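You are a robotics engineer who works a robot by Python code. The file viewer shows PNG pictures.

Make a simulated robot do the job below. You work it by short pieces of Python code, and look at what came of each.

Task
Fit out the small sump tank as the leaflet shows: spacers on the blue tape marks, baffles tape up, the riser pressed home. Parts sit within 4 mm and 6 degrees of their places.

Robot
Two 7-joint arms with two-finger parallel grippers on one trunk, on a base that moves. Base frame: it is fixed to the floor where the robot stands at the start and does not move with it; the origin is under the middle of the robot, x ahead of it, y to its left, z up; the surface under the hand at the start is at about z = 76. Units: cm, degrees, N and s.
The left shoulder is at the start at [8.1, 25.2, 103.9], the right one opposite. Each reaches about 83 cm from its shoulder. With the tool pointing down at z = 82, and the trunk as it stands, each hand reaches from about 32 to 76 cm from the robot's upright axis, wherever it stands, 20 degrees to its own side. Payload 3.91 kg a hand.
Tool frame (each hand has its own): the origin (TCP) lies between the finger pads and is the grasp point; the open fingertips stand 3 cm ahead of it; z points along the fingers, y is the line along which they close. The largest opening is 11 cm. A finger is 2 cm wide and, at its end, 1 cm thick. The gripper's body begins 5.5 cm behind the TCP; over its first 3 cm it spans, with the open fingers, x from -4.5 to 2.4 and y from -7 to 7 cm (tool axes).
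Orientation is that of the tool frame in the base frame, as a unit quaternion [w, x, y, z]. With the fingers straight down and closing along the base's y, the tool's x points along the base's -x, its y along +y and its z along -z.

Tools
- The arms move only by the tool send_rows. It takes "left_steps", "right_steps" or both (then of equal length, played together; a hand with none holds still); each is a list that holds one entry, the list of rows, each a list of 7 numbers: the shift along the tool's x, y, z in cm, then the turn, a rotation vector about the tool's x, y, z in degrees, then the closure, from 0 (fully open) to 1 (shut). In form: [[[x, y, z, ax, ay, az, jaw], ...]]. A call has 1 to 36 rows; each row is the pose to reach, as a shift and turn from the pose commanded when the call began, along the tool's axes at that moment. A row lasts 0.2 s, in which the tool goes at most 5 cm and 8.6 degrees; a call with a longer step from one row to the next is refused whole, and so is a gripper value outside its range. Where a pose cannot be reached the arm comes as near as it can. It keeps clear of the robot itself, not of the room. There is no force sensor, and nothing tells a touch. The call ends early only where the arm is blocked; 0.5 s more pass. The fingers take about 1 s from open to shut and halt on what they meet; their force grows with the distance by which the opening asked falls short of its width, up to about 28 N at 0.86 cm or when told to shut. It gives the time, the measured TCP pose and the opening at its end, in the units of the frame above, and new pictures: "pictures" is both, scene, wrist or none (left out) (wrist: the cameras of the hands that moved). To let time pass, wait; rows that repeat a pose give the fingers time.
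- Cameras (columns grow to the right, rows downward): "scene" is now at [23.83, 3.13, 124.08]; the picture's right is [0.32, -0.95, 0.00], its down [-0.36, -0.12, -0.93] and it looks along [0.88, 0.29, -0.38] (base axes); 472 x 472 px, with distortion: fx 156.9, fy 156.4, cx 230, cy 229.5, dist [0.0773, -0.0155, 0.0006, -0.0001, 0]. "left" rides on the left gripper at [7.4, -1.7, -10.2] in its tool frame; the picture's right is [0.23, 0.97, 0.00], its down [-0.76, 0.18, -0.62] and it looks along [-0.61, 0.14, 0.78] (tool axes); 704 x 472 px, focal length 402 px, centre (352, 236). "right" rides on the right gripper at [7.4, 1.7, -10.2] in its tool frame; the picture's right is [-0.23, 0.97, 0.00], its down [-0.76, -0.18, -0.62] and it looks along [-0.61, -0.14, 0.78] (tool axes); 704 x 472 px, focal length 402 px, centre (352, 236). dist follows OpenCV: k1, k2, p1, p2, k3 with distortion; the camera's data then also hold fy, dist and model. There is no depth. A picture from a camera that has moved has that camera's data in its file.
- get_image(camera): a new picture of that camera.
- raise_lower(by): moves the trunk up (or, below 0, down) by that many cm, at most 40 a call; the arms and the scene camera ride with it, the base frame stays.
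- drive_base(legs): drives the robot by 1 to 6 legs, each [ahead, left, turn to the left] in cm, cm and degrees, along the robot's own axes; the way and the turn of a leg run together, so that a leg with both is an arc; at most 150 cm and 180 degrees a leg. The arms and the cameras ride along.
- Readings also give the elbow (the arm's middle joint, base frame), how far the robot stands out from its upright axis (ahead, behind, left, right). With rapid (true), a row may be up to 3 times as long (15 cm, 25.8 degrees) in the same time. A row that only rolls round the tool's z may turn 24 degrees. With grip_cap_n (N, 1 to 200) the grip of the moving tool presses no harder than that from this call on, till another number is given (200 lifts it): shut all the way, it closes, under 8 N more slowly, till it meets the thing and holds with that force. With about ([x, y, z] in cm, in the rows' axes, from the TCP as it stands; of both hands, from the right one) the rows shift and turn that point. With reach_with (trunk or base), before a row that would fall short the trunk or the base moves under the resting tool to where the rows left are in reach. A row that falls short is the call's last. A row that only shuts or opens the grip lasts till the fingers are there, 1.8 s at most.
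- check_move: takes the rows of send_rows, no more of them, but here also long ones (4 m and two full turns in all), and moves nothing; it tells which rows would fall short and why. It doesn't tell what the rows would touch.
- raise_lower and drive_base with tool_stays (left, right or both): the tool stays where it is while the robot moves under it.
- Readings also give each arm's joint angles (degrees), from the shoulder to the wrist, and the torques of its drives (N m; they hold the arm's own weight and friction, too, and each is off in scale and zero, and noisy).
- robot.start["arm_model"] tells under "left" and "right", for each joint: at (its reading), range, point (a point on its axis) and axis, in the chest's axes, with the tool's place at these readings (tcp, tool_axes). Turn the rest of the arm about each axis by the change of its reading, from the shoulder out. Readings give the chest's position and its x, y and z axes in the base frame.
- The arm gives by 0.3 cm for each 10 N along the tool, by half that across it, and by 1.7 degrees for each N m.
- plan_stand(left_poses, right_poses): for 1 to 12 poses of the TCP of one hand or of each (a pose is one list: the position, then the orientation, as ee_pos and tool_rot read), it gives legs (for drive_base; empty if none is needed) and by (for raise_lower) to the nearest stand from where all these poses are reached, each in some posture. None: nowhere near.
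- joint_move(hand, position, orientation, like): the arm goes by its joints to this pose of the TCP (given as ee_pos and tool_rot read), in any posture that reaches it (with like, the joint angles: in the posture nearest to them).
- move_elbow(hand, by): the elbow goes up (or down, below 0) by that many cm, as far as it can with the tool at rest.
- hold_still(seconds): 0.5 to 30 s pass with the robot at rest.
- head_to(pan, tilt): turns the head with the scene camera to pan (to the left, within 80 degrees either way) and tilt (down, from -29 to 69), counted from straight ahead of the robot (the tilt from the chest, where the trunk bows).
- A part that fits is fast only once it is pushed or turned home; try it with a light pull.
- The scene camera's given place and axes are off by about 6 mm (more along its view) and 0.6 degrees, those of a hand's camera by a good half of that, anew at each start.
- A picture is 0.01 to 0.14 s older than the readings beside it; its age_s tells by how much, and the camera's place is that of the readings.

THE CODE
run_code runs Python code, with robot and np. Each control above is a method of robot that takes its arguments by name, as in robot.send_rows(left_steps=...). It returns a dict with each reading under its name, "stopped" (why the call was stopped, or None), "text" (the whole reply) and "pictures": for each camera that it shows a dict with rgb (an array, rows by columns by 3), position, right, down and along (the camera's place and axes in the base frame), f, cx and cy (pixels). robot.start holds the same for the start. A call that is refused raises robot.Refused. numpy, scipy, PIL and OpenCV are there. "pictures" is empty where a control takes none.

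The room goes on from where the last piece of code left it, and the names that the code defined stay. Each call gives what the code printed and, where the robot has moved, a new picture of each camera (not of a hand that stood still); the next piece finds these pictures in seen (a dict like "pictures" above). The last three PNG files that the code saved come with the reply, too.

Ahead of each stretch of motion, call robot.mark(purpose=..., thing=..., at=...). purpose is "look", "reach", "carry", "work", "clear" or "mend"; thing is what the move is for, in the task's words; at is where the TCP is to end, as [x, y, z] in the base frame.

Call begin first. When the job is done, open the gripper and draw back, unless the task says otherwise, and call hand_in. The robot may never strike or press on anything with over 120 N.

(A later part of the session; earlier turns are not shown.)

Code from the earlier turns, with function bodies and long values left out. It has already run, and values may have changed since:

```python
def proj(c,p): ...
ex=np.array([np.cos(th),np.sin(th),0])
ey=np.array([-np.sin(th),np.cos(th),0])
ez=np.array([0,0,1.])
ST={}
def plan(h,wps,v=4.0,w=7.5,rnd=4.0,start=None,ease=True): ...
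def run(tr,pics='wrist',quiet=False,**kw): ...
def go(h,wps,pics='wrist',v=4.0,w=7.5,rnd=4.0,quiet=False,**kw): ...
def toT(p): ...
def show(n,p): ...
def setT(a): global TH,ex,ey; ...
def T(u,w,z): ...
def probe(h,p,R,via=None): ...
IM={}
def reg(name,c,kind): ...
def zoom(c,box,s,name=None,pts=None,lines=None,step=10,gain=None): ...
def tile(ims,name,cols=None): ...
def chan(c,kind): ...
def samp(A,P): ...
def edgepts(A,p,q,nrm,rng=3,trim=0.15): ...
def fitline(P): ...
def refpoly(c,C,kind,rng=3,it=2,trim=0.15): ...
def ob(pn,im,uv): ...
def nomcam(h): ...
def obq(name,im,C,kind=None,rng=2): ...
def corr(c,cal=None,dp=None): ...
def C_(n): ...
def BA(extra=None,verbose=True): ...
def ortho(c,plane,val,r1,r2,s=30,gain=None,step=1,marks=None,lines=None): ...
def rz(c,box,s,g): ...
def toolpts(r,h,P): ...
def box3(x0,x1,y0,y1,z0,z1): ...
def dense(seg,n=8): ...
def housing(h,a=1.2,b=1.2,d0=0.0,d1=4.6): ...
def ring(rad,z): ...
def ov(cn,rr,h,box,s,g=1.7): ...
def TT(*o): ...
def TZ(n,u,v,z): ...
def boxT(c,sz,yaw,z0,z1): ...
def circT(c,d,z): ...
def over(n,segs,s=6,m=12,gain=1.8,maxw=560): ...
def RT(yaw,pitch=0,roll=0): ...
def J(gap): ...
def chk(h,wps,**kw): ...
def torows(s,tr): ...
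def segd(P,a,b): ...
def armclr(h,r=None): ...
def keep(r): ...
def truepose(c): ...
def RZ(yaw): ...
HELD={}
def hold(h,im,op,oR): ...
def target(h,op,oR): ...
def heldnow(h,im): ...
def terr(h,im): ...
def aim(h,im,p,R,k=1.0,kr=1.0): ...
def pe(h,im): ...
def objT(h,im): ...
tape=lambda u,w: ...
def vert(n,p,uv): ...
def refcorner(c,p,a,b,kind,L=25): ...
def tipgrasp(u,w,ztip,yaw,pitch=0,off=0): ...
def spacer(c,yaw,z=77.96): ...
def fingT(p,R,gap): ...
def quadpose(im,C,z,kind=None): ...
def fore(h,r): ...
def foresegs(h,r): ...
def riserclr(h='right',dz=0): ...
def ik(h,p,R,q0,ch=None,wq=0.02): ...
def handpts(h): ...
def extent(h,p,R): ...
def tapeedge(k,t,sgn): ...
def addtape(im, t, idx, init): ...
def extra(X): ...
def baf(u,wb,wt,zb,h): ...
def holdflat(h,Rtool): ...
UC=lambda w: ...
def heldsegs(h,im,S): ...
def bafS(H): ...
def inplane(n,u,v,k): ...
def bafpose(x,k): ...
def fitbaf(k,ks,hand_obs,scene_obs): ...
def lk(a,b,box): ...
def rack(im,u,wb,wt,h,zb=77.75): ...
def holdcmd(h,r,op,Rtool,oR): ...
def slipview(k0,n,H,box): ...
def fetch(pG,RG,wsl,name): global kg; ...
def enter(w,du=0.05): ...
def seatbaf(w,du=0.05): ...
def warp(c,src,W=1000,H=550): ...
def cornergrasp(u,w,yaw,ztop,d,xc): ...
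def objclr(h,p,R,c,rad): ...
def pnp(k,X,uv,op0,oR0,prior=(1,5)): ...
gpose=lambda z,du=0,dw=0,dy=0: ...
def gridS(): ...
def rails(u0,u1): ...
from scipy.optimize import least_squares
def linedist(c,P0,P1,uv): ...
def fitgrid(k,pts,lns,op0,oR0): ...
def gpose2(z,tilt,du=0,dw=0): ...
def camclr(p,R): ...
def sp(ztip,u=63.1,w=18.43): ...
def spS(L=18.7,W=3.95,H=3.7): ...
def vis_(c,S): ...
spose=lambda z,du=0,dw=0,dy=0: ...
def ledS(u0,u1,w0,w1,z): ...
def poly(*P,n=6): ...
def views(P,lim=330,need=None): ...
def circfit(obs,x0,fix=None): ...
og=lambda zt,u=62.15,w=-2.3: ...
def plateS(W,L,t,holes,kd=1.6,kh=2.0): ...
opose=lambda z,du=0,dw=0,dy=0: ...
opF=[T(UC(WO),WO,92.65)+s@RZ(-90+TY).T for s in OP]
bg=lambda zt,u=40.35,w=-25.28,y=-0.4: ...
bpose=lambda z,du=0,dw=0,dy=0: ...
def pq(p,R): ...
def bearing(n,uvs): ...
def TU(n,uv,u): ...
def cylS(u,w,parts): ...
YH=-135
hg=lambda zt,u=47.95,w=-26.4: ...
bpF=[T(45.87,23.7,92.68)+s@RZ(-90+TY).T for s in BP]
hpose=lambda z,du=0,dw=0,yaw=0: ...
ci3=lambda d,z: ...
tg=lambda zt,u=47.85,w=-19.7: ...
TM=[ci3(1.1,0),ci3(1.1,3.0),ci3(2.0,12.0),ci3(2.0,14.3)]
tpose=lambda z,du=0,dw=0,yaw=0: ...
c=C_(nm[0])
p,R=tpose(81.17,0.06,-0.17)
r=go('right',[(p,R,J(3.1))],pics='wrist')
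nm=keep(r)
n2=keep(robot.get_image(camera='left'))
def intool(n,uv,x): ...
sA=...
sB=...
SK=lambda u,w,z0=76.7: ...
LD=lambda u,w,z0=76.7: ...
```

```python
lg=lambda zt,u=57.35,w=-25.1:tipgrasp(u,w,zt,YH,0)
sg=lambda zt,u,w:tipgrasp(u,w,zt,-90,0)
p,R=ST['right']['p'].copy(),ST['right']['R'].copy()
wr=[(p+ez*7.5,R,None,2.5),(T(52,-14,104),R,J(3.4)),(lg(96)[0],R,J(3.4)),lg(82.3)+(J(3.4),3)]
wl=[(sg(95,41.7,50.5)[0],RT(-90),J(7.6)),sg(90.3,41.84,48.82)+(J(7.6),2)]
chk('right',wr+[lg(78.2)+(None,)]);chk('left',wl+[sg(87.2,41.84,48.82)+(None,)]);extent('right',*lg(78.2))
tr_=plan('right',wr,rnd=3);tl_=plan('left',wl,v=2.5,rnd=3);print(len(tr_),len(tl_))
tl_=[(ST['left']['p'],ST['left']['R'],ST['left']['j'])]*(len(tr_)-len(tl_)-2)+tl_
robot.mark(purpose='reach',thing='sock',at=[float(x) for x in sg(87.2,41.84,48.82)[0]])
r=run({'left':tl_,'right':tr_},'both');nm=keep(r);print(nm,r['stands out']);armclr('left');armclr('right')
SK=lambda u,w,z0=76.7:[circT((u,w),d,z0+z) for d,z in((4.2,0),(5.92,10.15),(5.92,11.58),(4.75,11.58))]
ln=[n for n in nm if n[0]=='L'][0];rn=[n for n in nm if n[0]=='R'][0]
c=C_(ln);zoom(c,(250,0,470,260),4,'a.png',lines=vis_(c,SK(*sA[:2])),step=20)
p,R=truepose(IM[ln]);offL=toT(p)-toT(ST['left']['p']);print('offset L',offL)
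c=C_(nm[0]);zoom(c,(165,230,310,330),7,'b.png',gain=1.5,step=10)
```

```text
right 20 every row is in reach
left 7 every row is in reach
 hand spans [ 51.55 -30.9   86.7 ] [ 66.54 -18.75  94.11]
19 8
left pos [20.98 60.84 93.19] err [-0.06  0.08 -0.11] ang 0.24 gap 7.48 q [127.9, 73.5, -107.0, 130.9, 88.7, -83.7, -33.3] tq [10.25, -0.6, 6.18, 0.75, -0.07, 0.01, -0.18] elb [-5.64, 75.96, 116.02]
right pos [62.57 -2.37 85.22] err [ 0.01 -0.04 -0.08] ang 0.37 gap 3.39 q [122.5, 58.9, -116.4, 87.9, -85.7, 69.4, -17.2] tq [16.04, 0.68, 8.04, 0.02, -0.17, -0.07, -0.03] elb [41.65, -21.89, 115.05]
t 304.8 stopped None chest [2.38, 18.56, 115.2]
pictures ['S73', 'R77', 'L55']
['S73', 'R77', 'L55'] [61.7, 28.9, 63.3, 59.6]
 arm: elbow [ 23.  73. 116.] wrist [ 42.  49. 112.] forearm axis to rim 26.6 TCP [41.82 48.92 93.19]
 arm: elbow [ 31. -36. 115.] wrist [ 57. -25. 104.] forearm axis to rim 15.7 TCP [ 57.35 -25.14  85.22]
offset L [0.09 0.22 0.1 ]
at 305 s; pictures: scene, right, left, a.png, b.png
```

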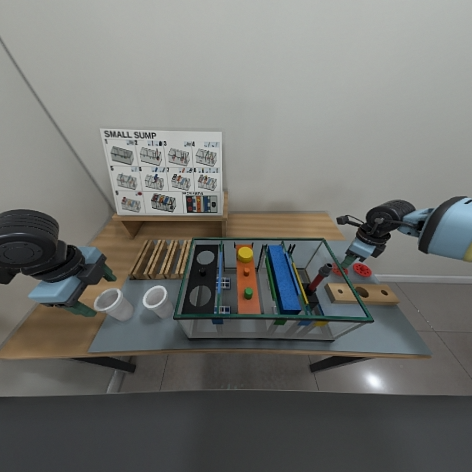

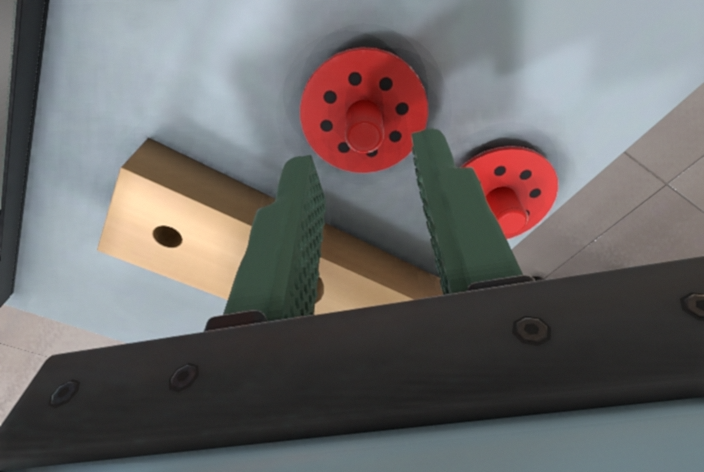

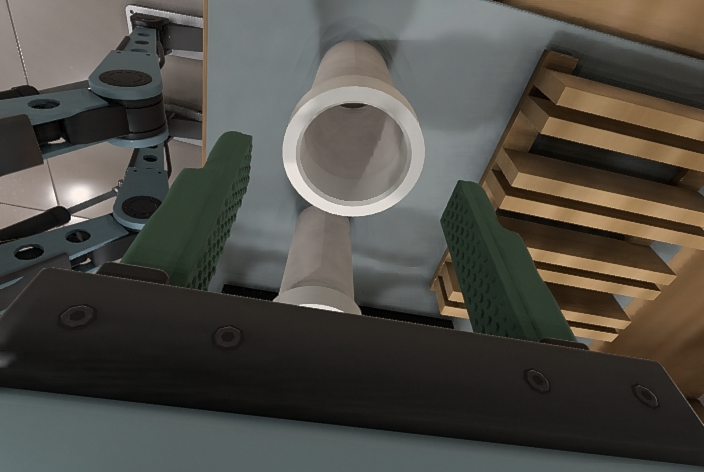

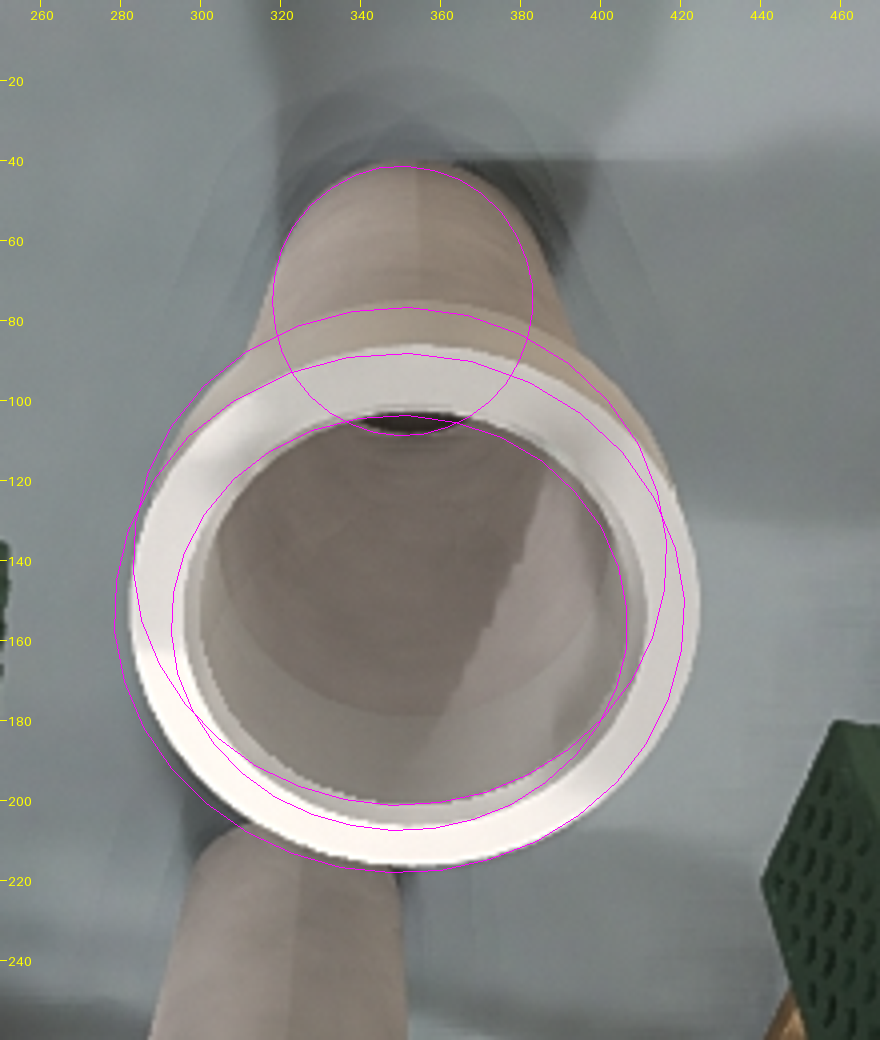

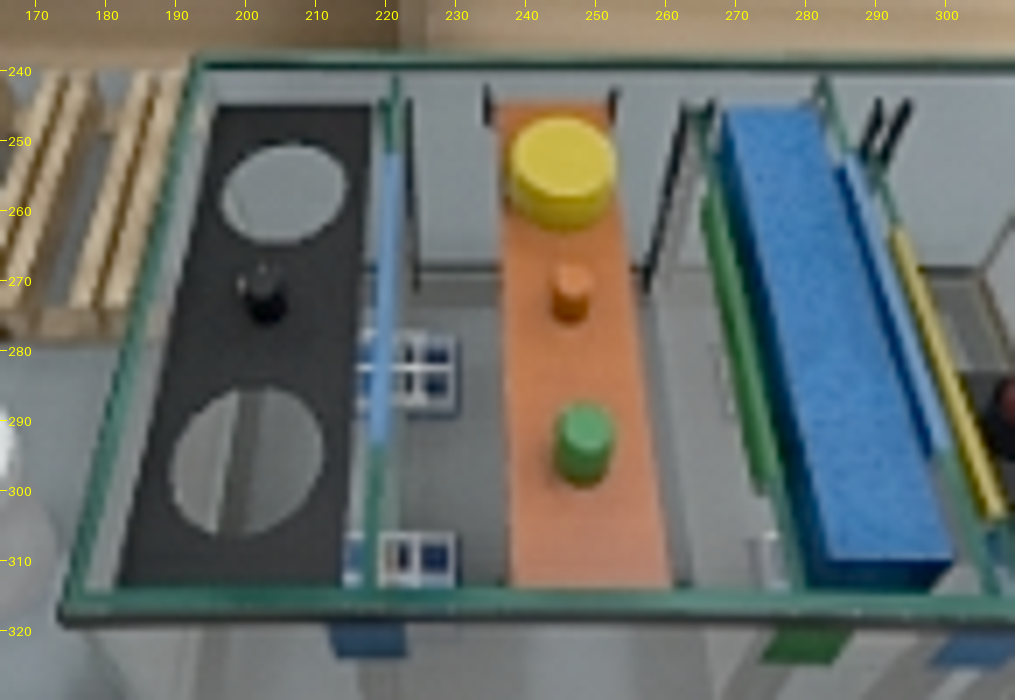

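```python
print(circfit({'L55':[(282,150),(354,86),(424.7,152),(353,216.3)]},(42,49,6,88.28),fix=88.28))
pg,Rg=sg(87.28,41.91,48.70)
r=go('left',[(pg,Rg,J(7.0))],pics=None,v=1.2)
r=go('left',[(pg,Rg,J(5.25))],pics='wrist');nm=keep(r);print(nm)
SM=[ci3(4.2,0),ci3(5.92,10.15),ci3(5.92,11.58),ci3(4.75,11.58)]
HELD['left']=(np.array([0,0,pg[2]-0.03-76.7]),Rg.T@RZ(0))
c=C_(nm[0]);zoom(c,(240,30,480,290),4,'a.png',lines=vis_(c,heldsegs('left',nm[0],SM)),step=20)
UB=45.88;WB=23.7
kpose=lambda s,z,du=0,dw=0:target('left',T(UB+s*5.63+du,WB+dw,z),RZ(0))
wl=[(pg+ez*1.0,Rg,None,0.6),(pg+ez*21,Rg,None,3.5),kpose(1,97.6)+(None,3.5),kpose(1,93.9)+(None,1.5)]
chk('left',wl+[kpose(1,82.9)+(None,)])
```

```text
circle [41.96 48.95  5.9  88.28] rms 0.001
[41.96 48.95  5.9  88.28]
left pos [21.21 60.81 90.2 ] err [ 0.06  0.14 -0.08] ang 0.24 gap 7.06 q [123.8, 72.6, -108.6, 130.0, 84.5, -80.1, -32.7] tq [9.51, -0.78, 5.95, 0.7, -0.23, 0.09, -0.16] elb [-5.05, 76.1, 114.99]
t 306.0 stopped None chest [2.38, 18.56, 115.2]
left pos [21.21 60.81 90.19] err [ 0.06  0.14 -0.09] ang 0.24 gap 5.65 q [123.8, 72.6, -108.6, 130.1, 84.5, -80.1, -32.7] tq [10.1, -0.1, 6.11, 1.07, -0.09, 0.02, -0.16] elb [-5.21, 75.82, 114.8]
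t 306.8 stopped None chest [2.38, 18.56, 115.2]
pictures ['L56']
['L56']
left 20 every row is in reach
at 307 s; pictures: scene, left, a.png
```

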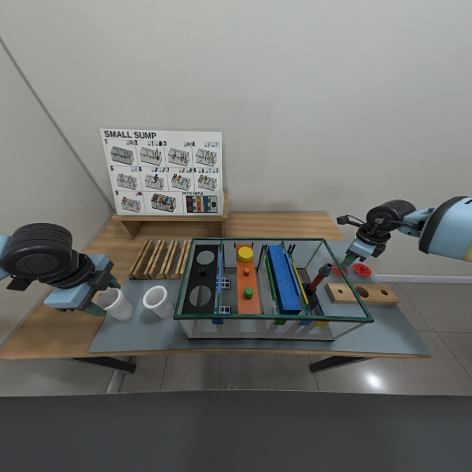

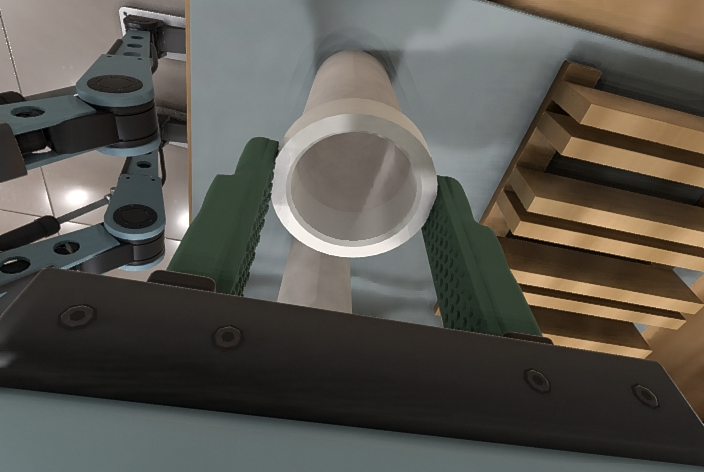

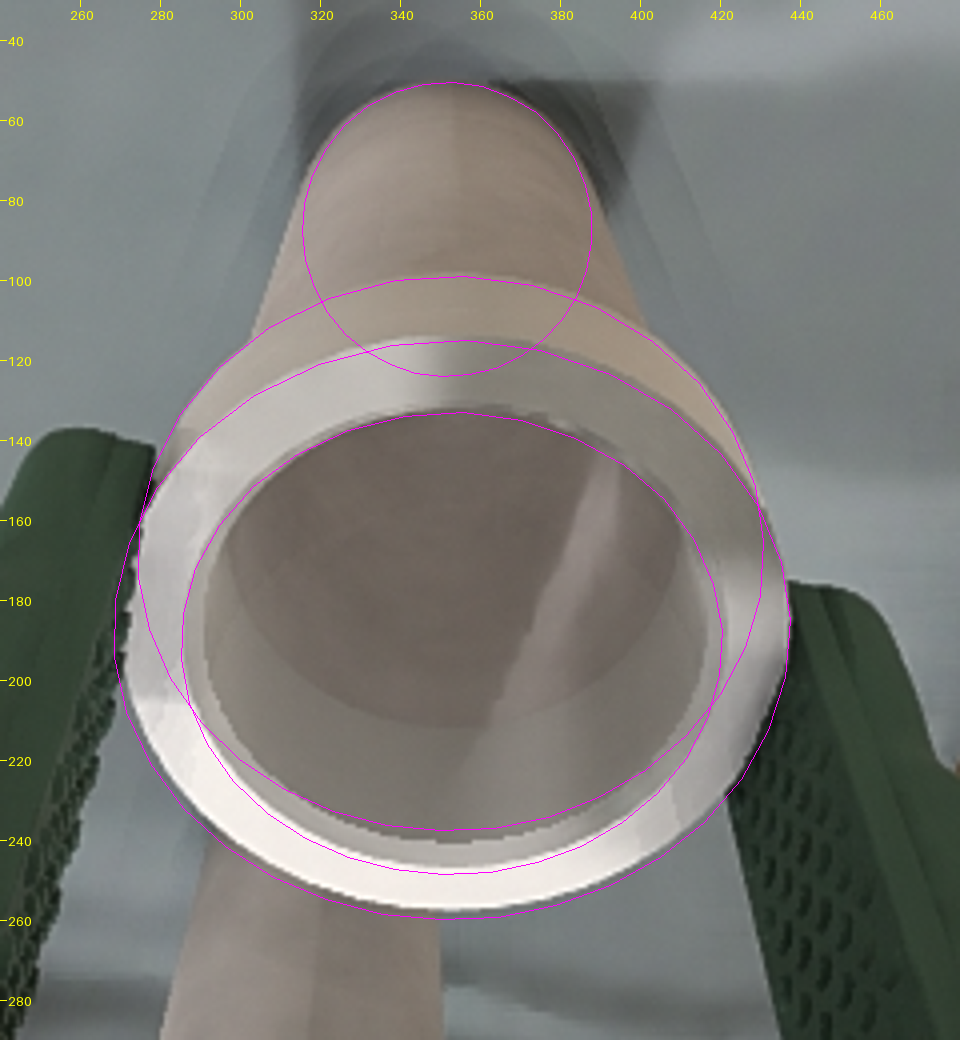

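```python
ko=lambda u,w,z:target('left',T(u,w,z),RZ(0))
wl=[(pg+ez*1.0,Rg,None,0.6),ko(42.2,48,92)+(None,3.5),ko(47,36,98)+(None,3.5),kpose(1,97.8)+(None,3.5),kpose(1,93.9)+(None,1.5)]
chk('left',wl+[kpose(1,82.9)+(None,)])
robot.mark(purpose='carry',thing='sock',at=[float(x) for x in kpose(1,82.95)[0]])
r=go('left',wl,pics='both',rnd=2.0);nm=keep(r);print(nm,r['stands out']);armclr('left');objT('left',nm[1])
c=C_(nm[1]);zoom(c,(240,0,480,290),3.6,'a.png',lines=vis_(c,heldsegs('left',nm[1],SM))+[(x,(0,255,255)) for x in vis_(c,bpF)],step=20,gain=1.3)
c=C_(nm[0]);zoom(c,(175,215,235,285),12,'b.png',gain=1.5,step=10,lines=vis_(c,heldsegs('left',nm[1],SM))+[(x,(0,255,255)) for x in vis_(c,bpF)])
```

```text
left 19 every row is in reach
left pos [ 39.32  40.9  107.39] err [ 0.08 -0.03 -0.06] ang 0.24 gap 5.25 q [139.5, 23.6, -97.4, 98.6, 111.1, -89.2, -16.8] tq [16.37, 1.32, 6.7, -1.59, -0.14, 0.06, -0.16] elb [18.32, 63.38, 126.04]
t 310.6 stopped None chest [2.49, 18.55, 114.76]
pictures ['S74', 'L57']
['S74', 'L57'] [61.7, 29.0, 42.1, 59.6]
 arm: elbow [ 40.  52. 126.] wrist [ 52.  24. 126.] forearm axis to rim 30.7 TCP [ 51.57  23.64 107.39]
held at [51.64 23.78 93.83] rot [ 0.12  0.21 -0.03]
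at 311 s; pictures: scene, left, a.png, b.png
```

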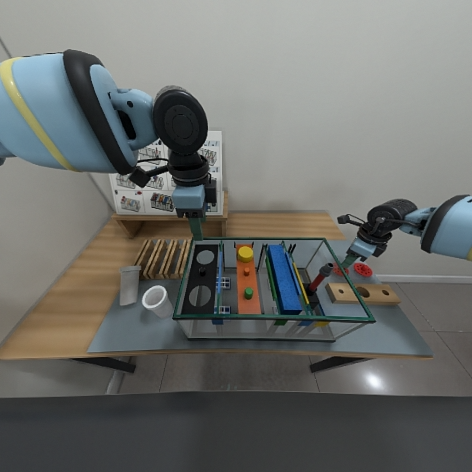

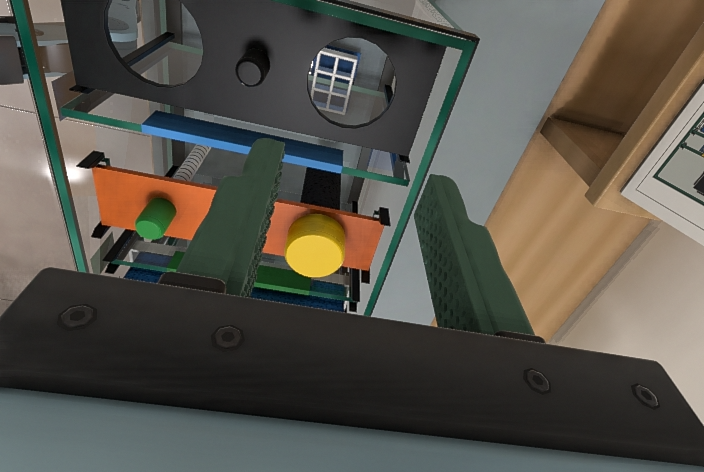

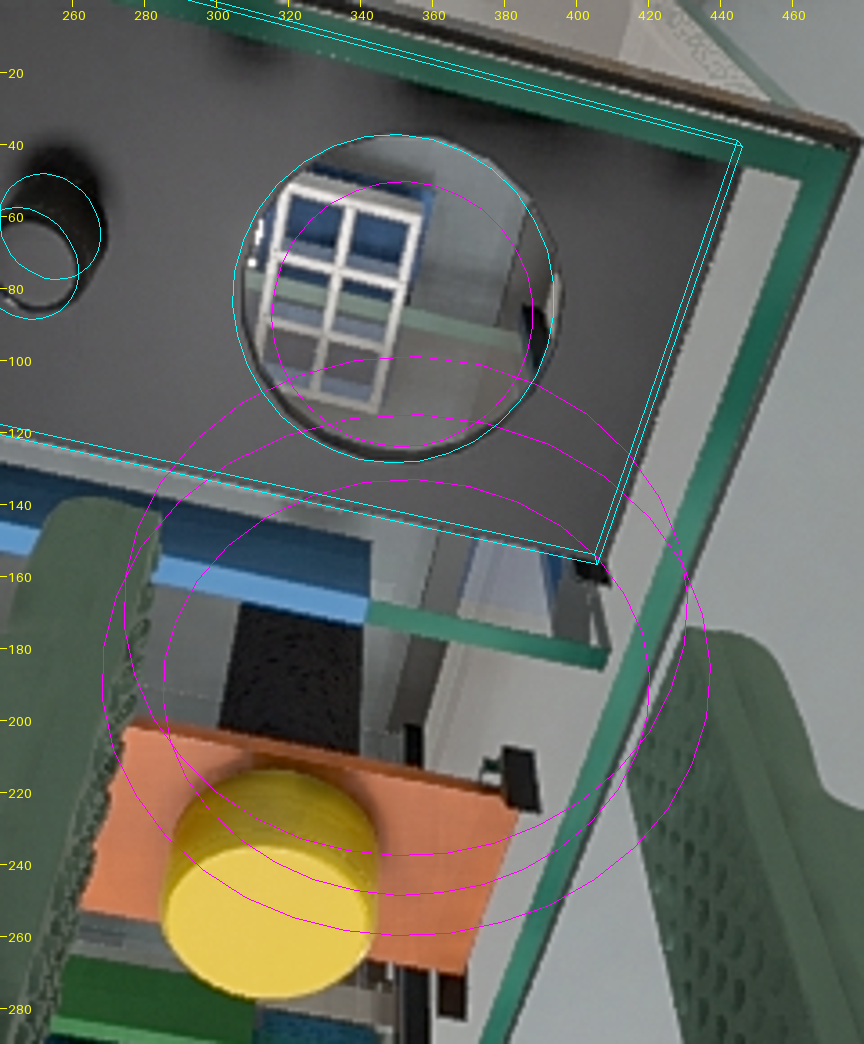

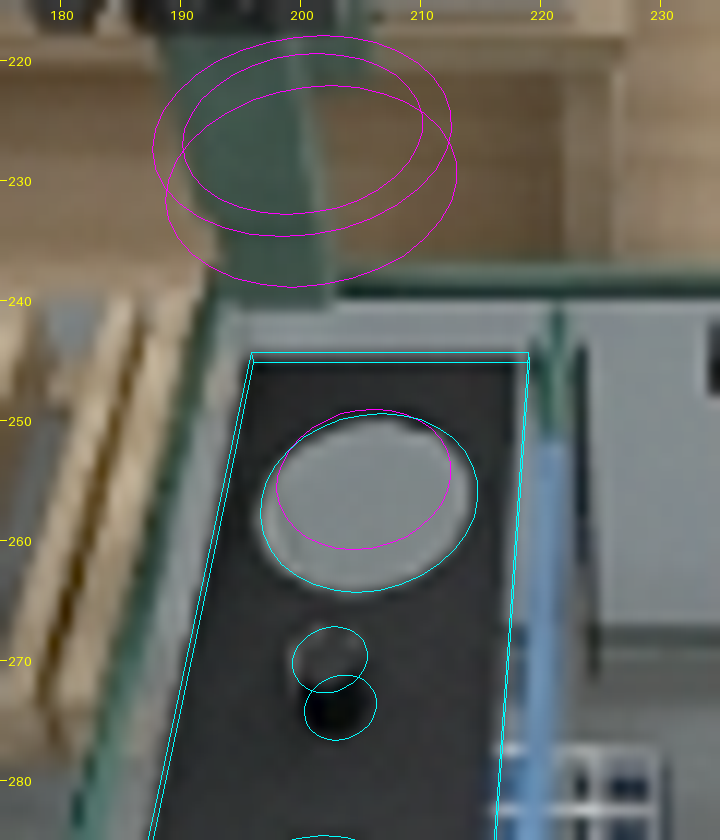

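```python
print(r['text'])
tile([zoom(C_(n),(85,230,195,330),7,step=10,gain=1.0) for n in ('S73','S74')],'a.png')
```

```text
time: 310.6
left_ee_pos: [39.32, 40.9, 107.39]
left_tool_rot: [-0.002, 0.563, 0.826, 0.0]
left_finger_gap: 5.25
left_joint angles: [139.5, 23.6, -97.4, 98.6, 111.1, -89.2, -16.8]
left_joint torques: [16.37, 1.32, 6.7, -1.59, -0.14, 0.06, -0.16]
left_elbow: [18.32, 63.38, 126.04]
right_ee_pos: [62.58, -2.36, 85.24]
right_tool_rot: [0.001, 0.837, 0.548, -0.002]
right_finger_gap: 3.39
right_joint angles: [124.4, 58.8, -118.2, 88.3, -84.9, 69.0, -17.2]
right_joint torques: [15.02, -0.55, 7.94, -0.03, -0.1, -0.02, -0.09]
right_elbow: [41.72, -22.11, 115.19]
left joints allow a turn about the tool's z of: [160.0, -210.0]
trunk travel left (down, up): [-40.4, 11.1]
robot x, y, heading: [-1.56, 16.55, 21.6]
stands out: [61.7, 29.0, 42.1, 59.6]
chest position: [2.49, 18.55, 114.76]
chest axes: [[0.8305, 0.3317, -0.4475], [-0.3709, 0.9287, 0.0], [0.4155, 0.166, 0.8943]]
head pan, tilt: [0.0, 45.1]
at 311 s; pictures: a.png
```

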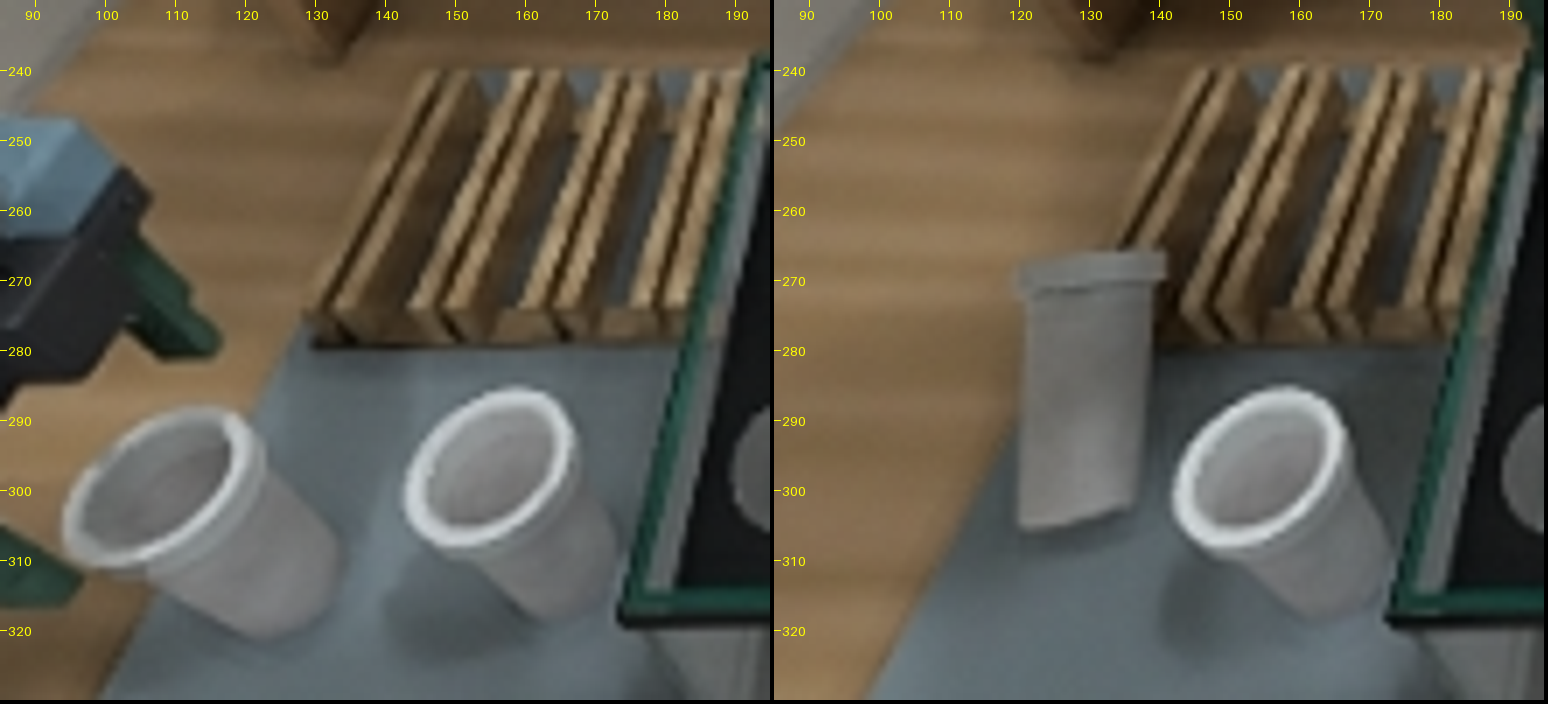

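```python
n0=keep(robot.get_image(camera='scene'))
def sockS(b,a):
    a=a/np.linalg.norm(a);e1=np.cross(a,[0,0,1.]);e1/=np.linalg.norm(e1);e2=np.cross(a,e1)
    return [np.array([b+a*z+d/2*(np.cos(t)*e1+np.sin(t)*e2) for t in np.linspace(0,2*np.pi,33)]) for d,z in((4.3,0),(5.0,10.15),(5.92,10.15),(5.92,11.58))]
axis=lambda yaw,el:(np.cos(np.radians(yaw))*ex+np.sin(np.radians(yaw))*ey)*np.cos(np.radians(el))+ez*np.sin(np.radians(el))
c=C_(n0[0]);print(np.abs(IM[n0[0]]['rgb'][255:315,110:150].astype(float)-IM['S74']['rgb'][255:315,110:150]).mean())
def silh(S):
    from scipy.spatial import ConvexHull
    out=[]
    for grp in (S[:2],S[2:]):
        q=proj(c,np.concatenate(grp));out.append(q[ConvexHull(q).vertices])
    return out
def sdist(P,uv):
    A=P;B=np.roll(P,-1,0);d=B-A;n=np.c_[d[:,1],-d[:,0]]/np.linalg.norm(d,axis=1)[:,None];return ((uv-A)*n).sum(1).max()
bodyp=[(120,303),(120.3,290),(120.6,277),(122.5,305.6),(129,304.5),(135.8,302),(137.2,290),(138.6,275)];flp=[(119.6,271),(119.8,267),(130,265.8),(140.6,266),(141,269.5)]
def f(x):
    el=x[3];b=T(x[0],x[1],76.7+2.15*np.cos(np.radians(el)));H=silh(sockS(b,axis(x[2],el)))
    return [sdist(H[0],np.array(p)) for p in bodyp]+[sdist(H[1],np.array(p)) for p in flp]
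s=least_squares(f,[44,48.5,0,20]);print(s.x,s.fun.round(1))
x=s.x;SA=sockS(T(x[0],x[1],76.7+2.15*np.cos(np.radians(x[3]))),axis(x[2],x[3]))
zoom(c,(105,250,165,320),12,'a.png',lines=vis_(c,SA),gain=1.2)
```

```text
pictures ['S75']
0.9302777777777778
[44.13 48.58  8.11 31.01] [-0.2 -0.1  0.   0.   0.1 -0.6 -0.3 -0.2 -0.6 -0.1 -0.4 -0.4  0.2]
at 311 s; pictures: a.png
```

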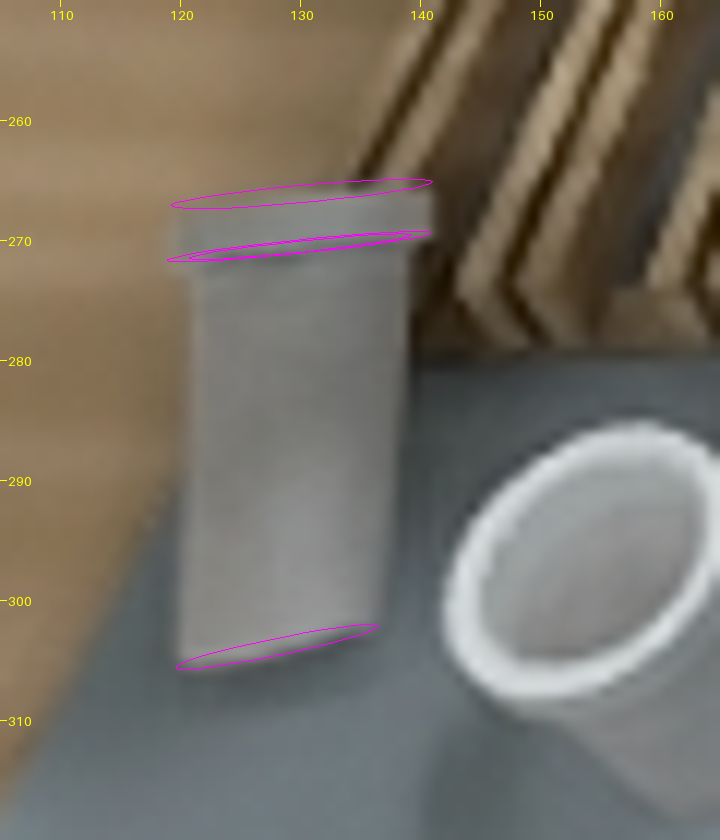

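```python
wl=[(T(44,35,103),RT(-90),J(7.6)),sg(90.3,42.26,36.8)+(J(7.6),2.5)]
chk('left',wl+[sg(86.2,42.26,36.8)+(None,)])
robot.mark(purpose='reach',thing='sock',at=[float(x) for x in sg(86.2,42.26,36.8)[0]])
r=go('left',wl,pics='wrist',rnd=4);nm=keep(r);print(nm,r['stands out']);armclr('left')
c=C_(nm[0]);zoom(c,(250,0,470,260),4,'a.png',lines=vis_(c,SK(*sB[:2])),step=20)
p,R=truepose(IM[nm[0]]);offL=toT(p)-toT(ST['left']['p']);print('offset L',offL)
```

```text
left 10 every row is in reach
left pos [25.71 49.77 93.28] err [-0.12  0.04 -0.02] ang 0.19 gap 7.56 q [131.3, 51.0, -109.7, 131.4, 91.6, -77.6, -11.6] tq [12.28, -0.15, 5.8, 0.48, -0.21, 0.09, -0.12] elb [6.55, 73.06, 118.59]
t 312.8 stopped None chest [2.49, 18.55, 114.73]
pictures ['L58']
['L58'] [61.7, 29.0, 56.5, 59.7]
 arm: elbow [ 33.  66. 119.] wrist [ 42.  37. 112.] forearm axis to rim 18.8 TCP [42.16 36.88 93.28]
offset L [0.   0.11 0.02]
at 313 s; pictures: scene, left, a.png
```

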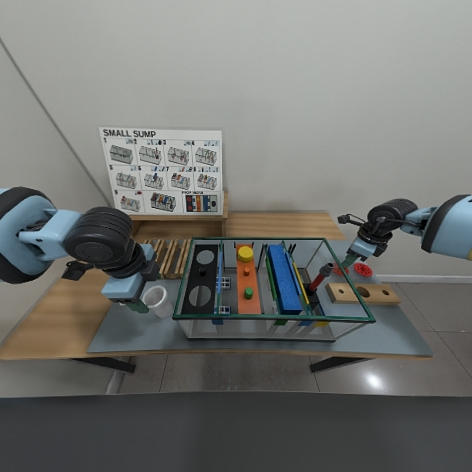

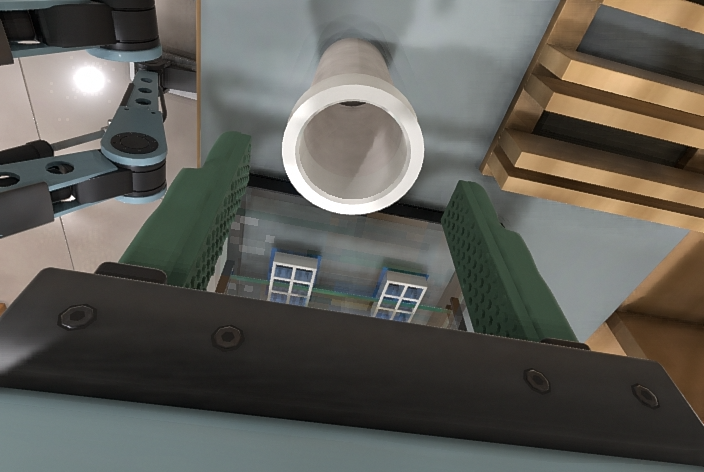

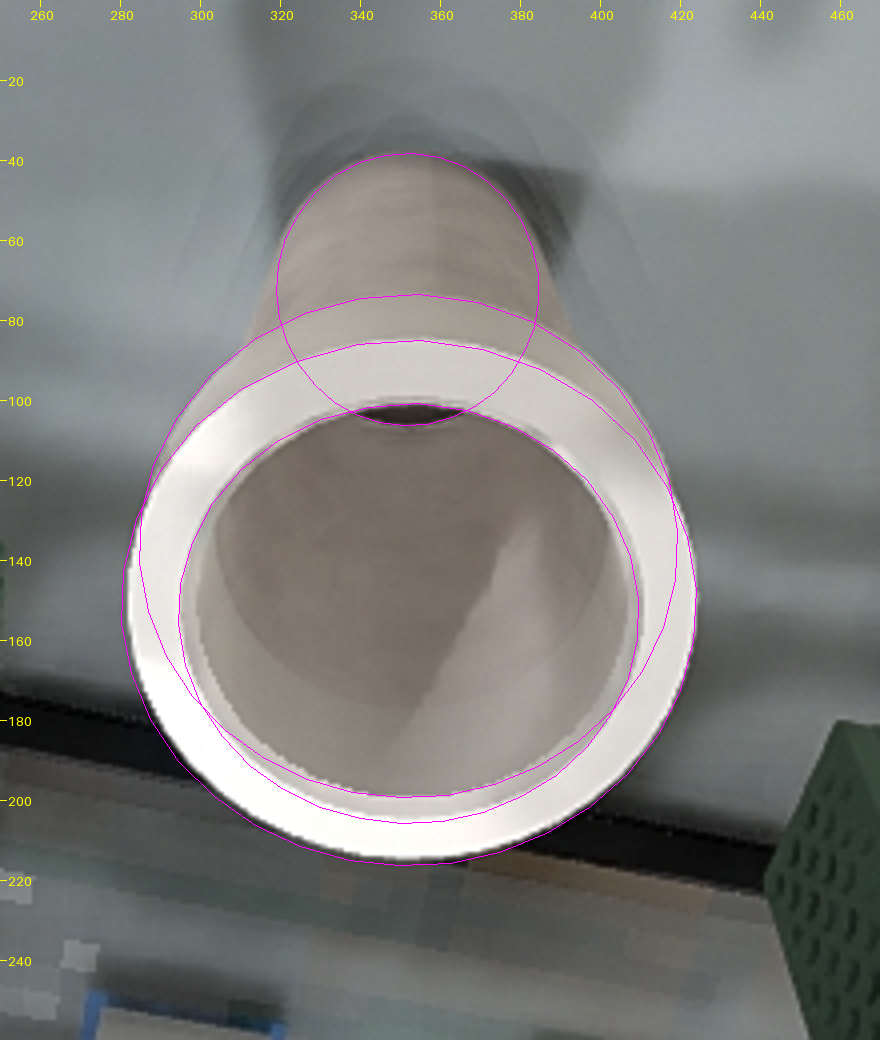

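```python
pg,Rg=sg(86.25,42.30,36.78)
r=go('left',[(pg,Rg,J(7.0))],pics=None,v=1.3)
r=go('left',[(pg,Rg,J(4.5))],pics='wrist');nm=keep(r);print(nm)
HELD['left']=(np.array([0,0,pg[2]-0.03-76.7]),Rg.T@RZ(0))
c=C_(nm[0]);zoom(c,(240,30,480,290),4,'a.png',lines=vis_(c,heldsegs('left',nm[0],SM)),step=20)
```

```text
left pos [25.93 49.79 89.29] err [0.05 0.07 0.04] ang 0.36 gap 7.05 q [126.0, 50.1, -112.2, 130.2, 85.1, -74.6, -10.7] tq [13.03, -0.07, 6.0, 0.91, -0.15, 0.06, -0.14] elb [7.61, 73.1, 116.81]
t 314.0 stopped None chest [2.49, 18.55, 114.74]
left pos [25.92 49.79 89.32] err [0.04 0.07 0.07] ang 0.36 gap 5.78 q [126.0, 50.1, -112.1, 130.2, 85.1, -74.6, -10.7] tq [12.77, 0.0, 5.84, 0.92, -0.08, -0.02, -0.15] elb [7.61, 73.1, 116.81]
t 314.6 stopped None chest [2.48, 18.55, 114.74]
pictures ['L59']
['L59']
at 315 s; pictures: scene, left, a.png
```

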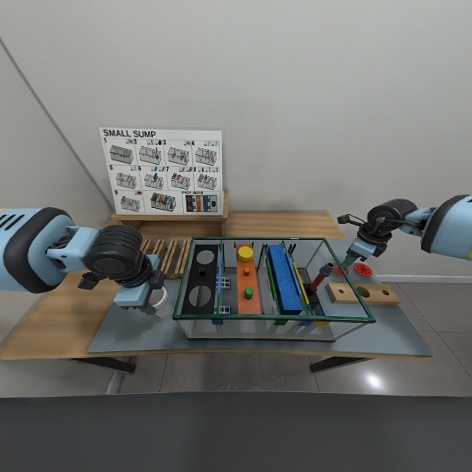

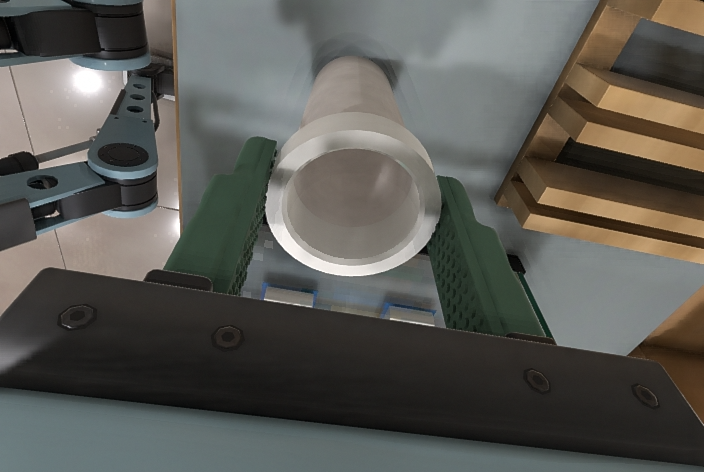

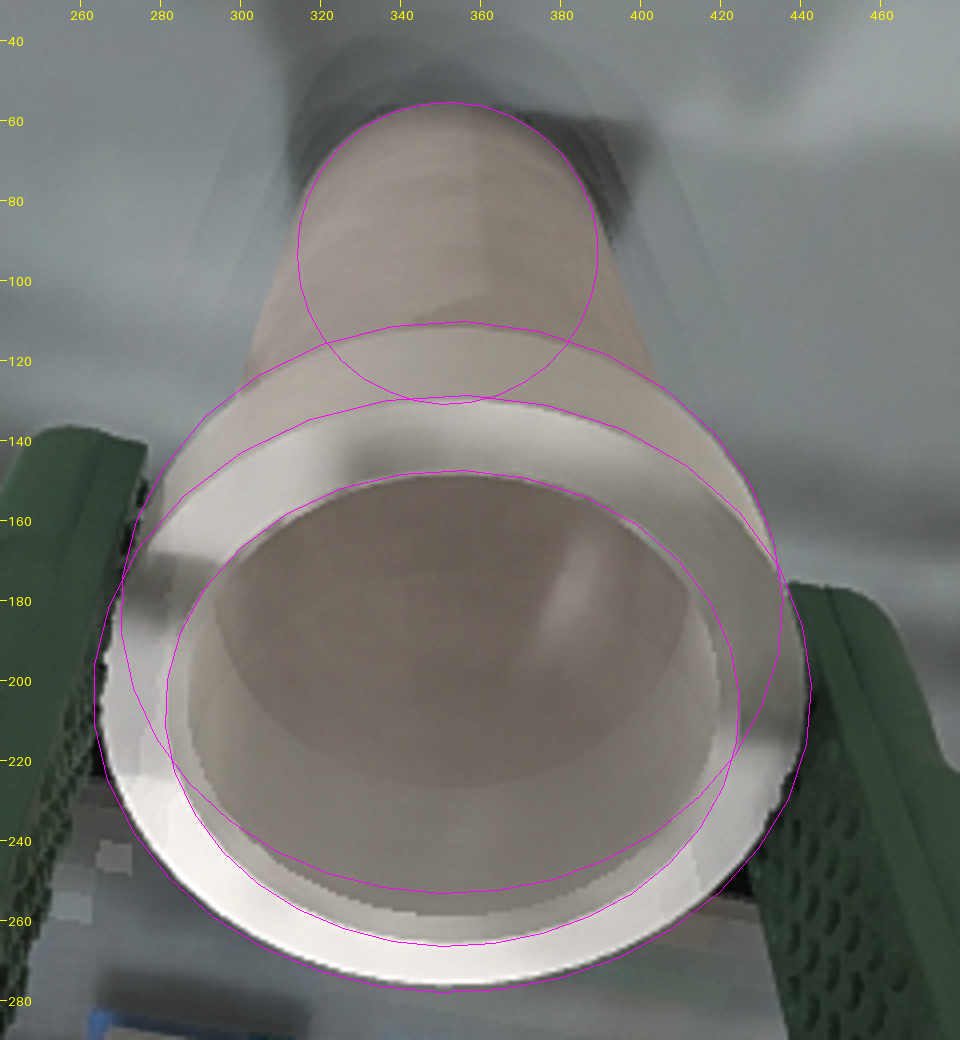

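```python
robot.mark(purpose='carry',thing='sock',at=[float(x) for x in kpose(1,83.7)[0]])
r=go('left',[(pg+ez*0.8,Rg,None,0.4),(pg+ez*2.5,Rg,None,0.9)],pics='wrist',rnd=0.3);nm=keep(r);print(nm)
c=C_(nm[0]);zoom(c,(240,30,480,290),3.5,'a.png',lines=vis_(c,heldsegs('left',nm[0],SM)),step=20)
```

```text
left pos [25.93 49.85 91.75] err [0.05 0.13 0.  ] ang 0.26 gap 5.78 q [128.4, 50.7, -109.8, 131.0, 88.9, -77.0, -11.2] tq [12.66, -0.23, 5.98, 0.31, -0.01, -0.05, -0.18] elb [7.3, 73.55, 117.53]
t 315.9 stopped None chest [2.49, 18.55, 114.74]
pictures ['L60']
['L60']
at 316 s; pictures: scene, left, a.png
```

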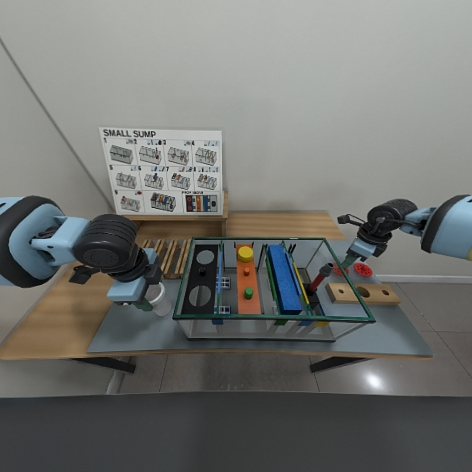

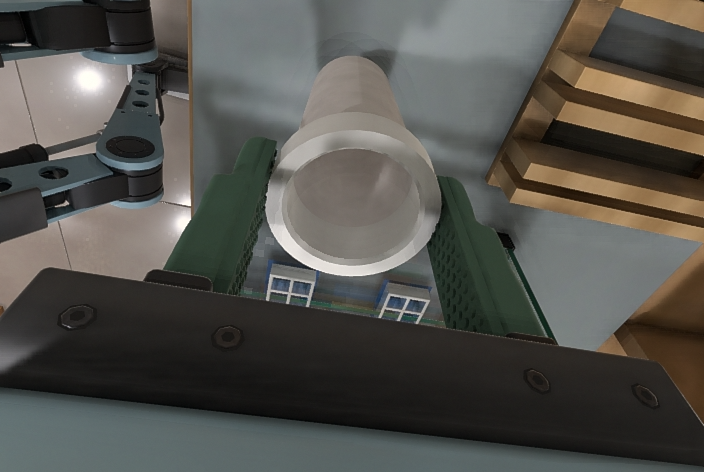

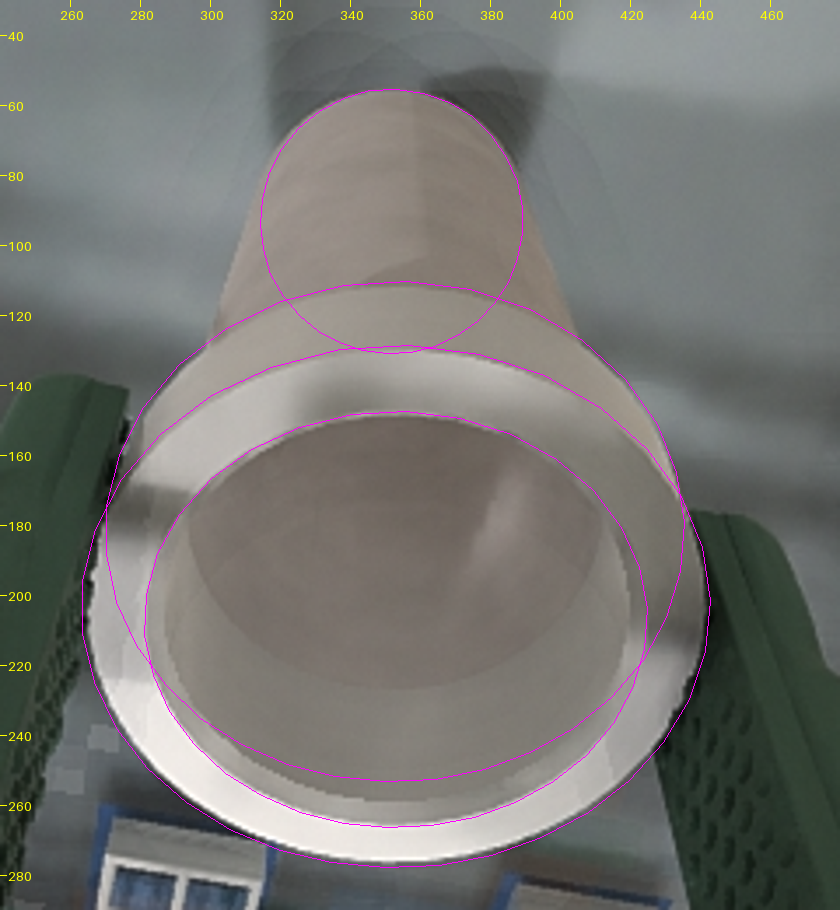

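```python
wl=[ko(42.0,36,97.9)+(None,3.0),kpose(-1,97.8)+(None,3.0),kpose(-1,93.9)+(None,1.5)]
chk('left',wl+[kpose(-1,83.6)+(None,)])
robot.mark(purpose='carry',thing='sock',at=[float(x) for x in kpose(-1,83.7)[0]])
r=go('left',wl,pics='both',rnd=2.0);nm=keep(r);print(nm,r['stands out']);armclr('left');objT('left',nm[1])
c=C_(nm[1]);zoom(c,(240,0,480,290),3.6,'a.png',lines=vis_(c,heldsegs('left',nm[1],SM))+[(x,(0,255,255)) for x in vis_(c,bpF)],step=20,gain=1.3)
c=C_(nm[0]);zoom(c,(165,250,235,325),12,'b.png',gain=1.5,step=10,lines=vis_(c,heldsegs('left',nm[1],SM))+[(x,(0,255,255)) for x in vis_(c,bpF)])
```

```text
left 16 every row is in reach
left pos [ 28.77  36.91 106.35] err [ 0.01  0.11 -0.07] ang 0.34 gap 5.78 q [143.9, 27.5, -96.9, 122.0, 114.2, -82.5, 1.2] tq [14.09, 1.25, 6.23, -2.34, -0.11, 0.05, -0.14] elb [15.64, 64.64, 127.88]
t 319.0 stopped None chest [2.42, 18.55, 115.0]
pictures ['S76', 'L61']
['S76', 'L61'] [61.6, 28.9, 44.1, 59.6]
 arm: elbow [ 38.  54. 128.] wrist [ 40.  24. 125.] forearm axis to rim 30.0 TCP [ 40.3   23.8  106.35]
held at [40.21 23.69 93.87] rot [-0.21  0.23 -0.17]
at 319 s; pictures: scene, left, a.png, b.png
```

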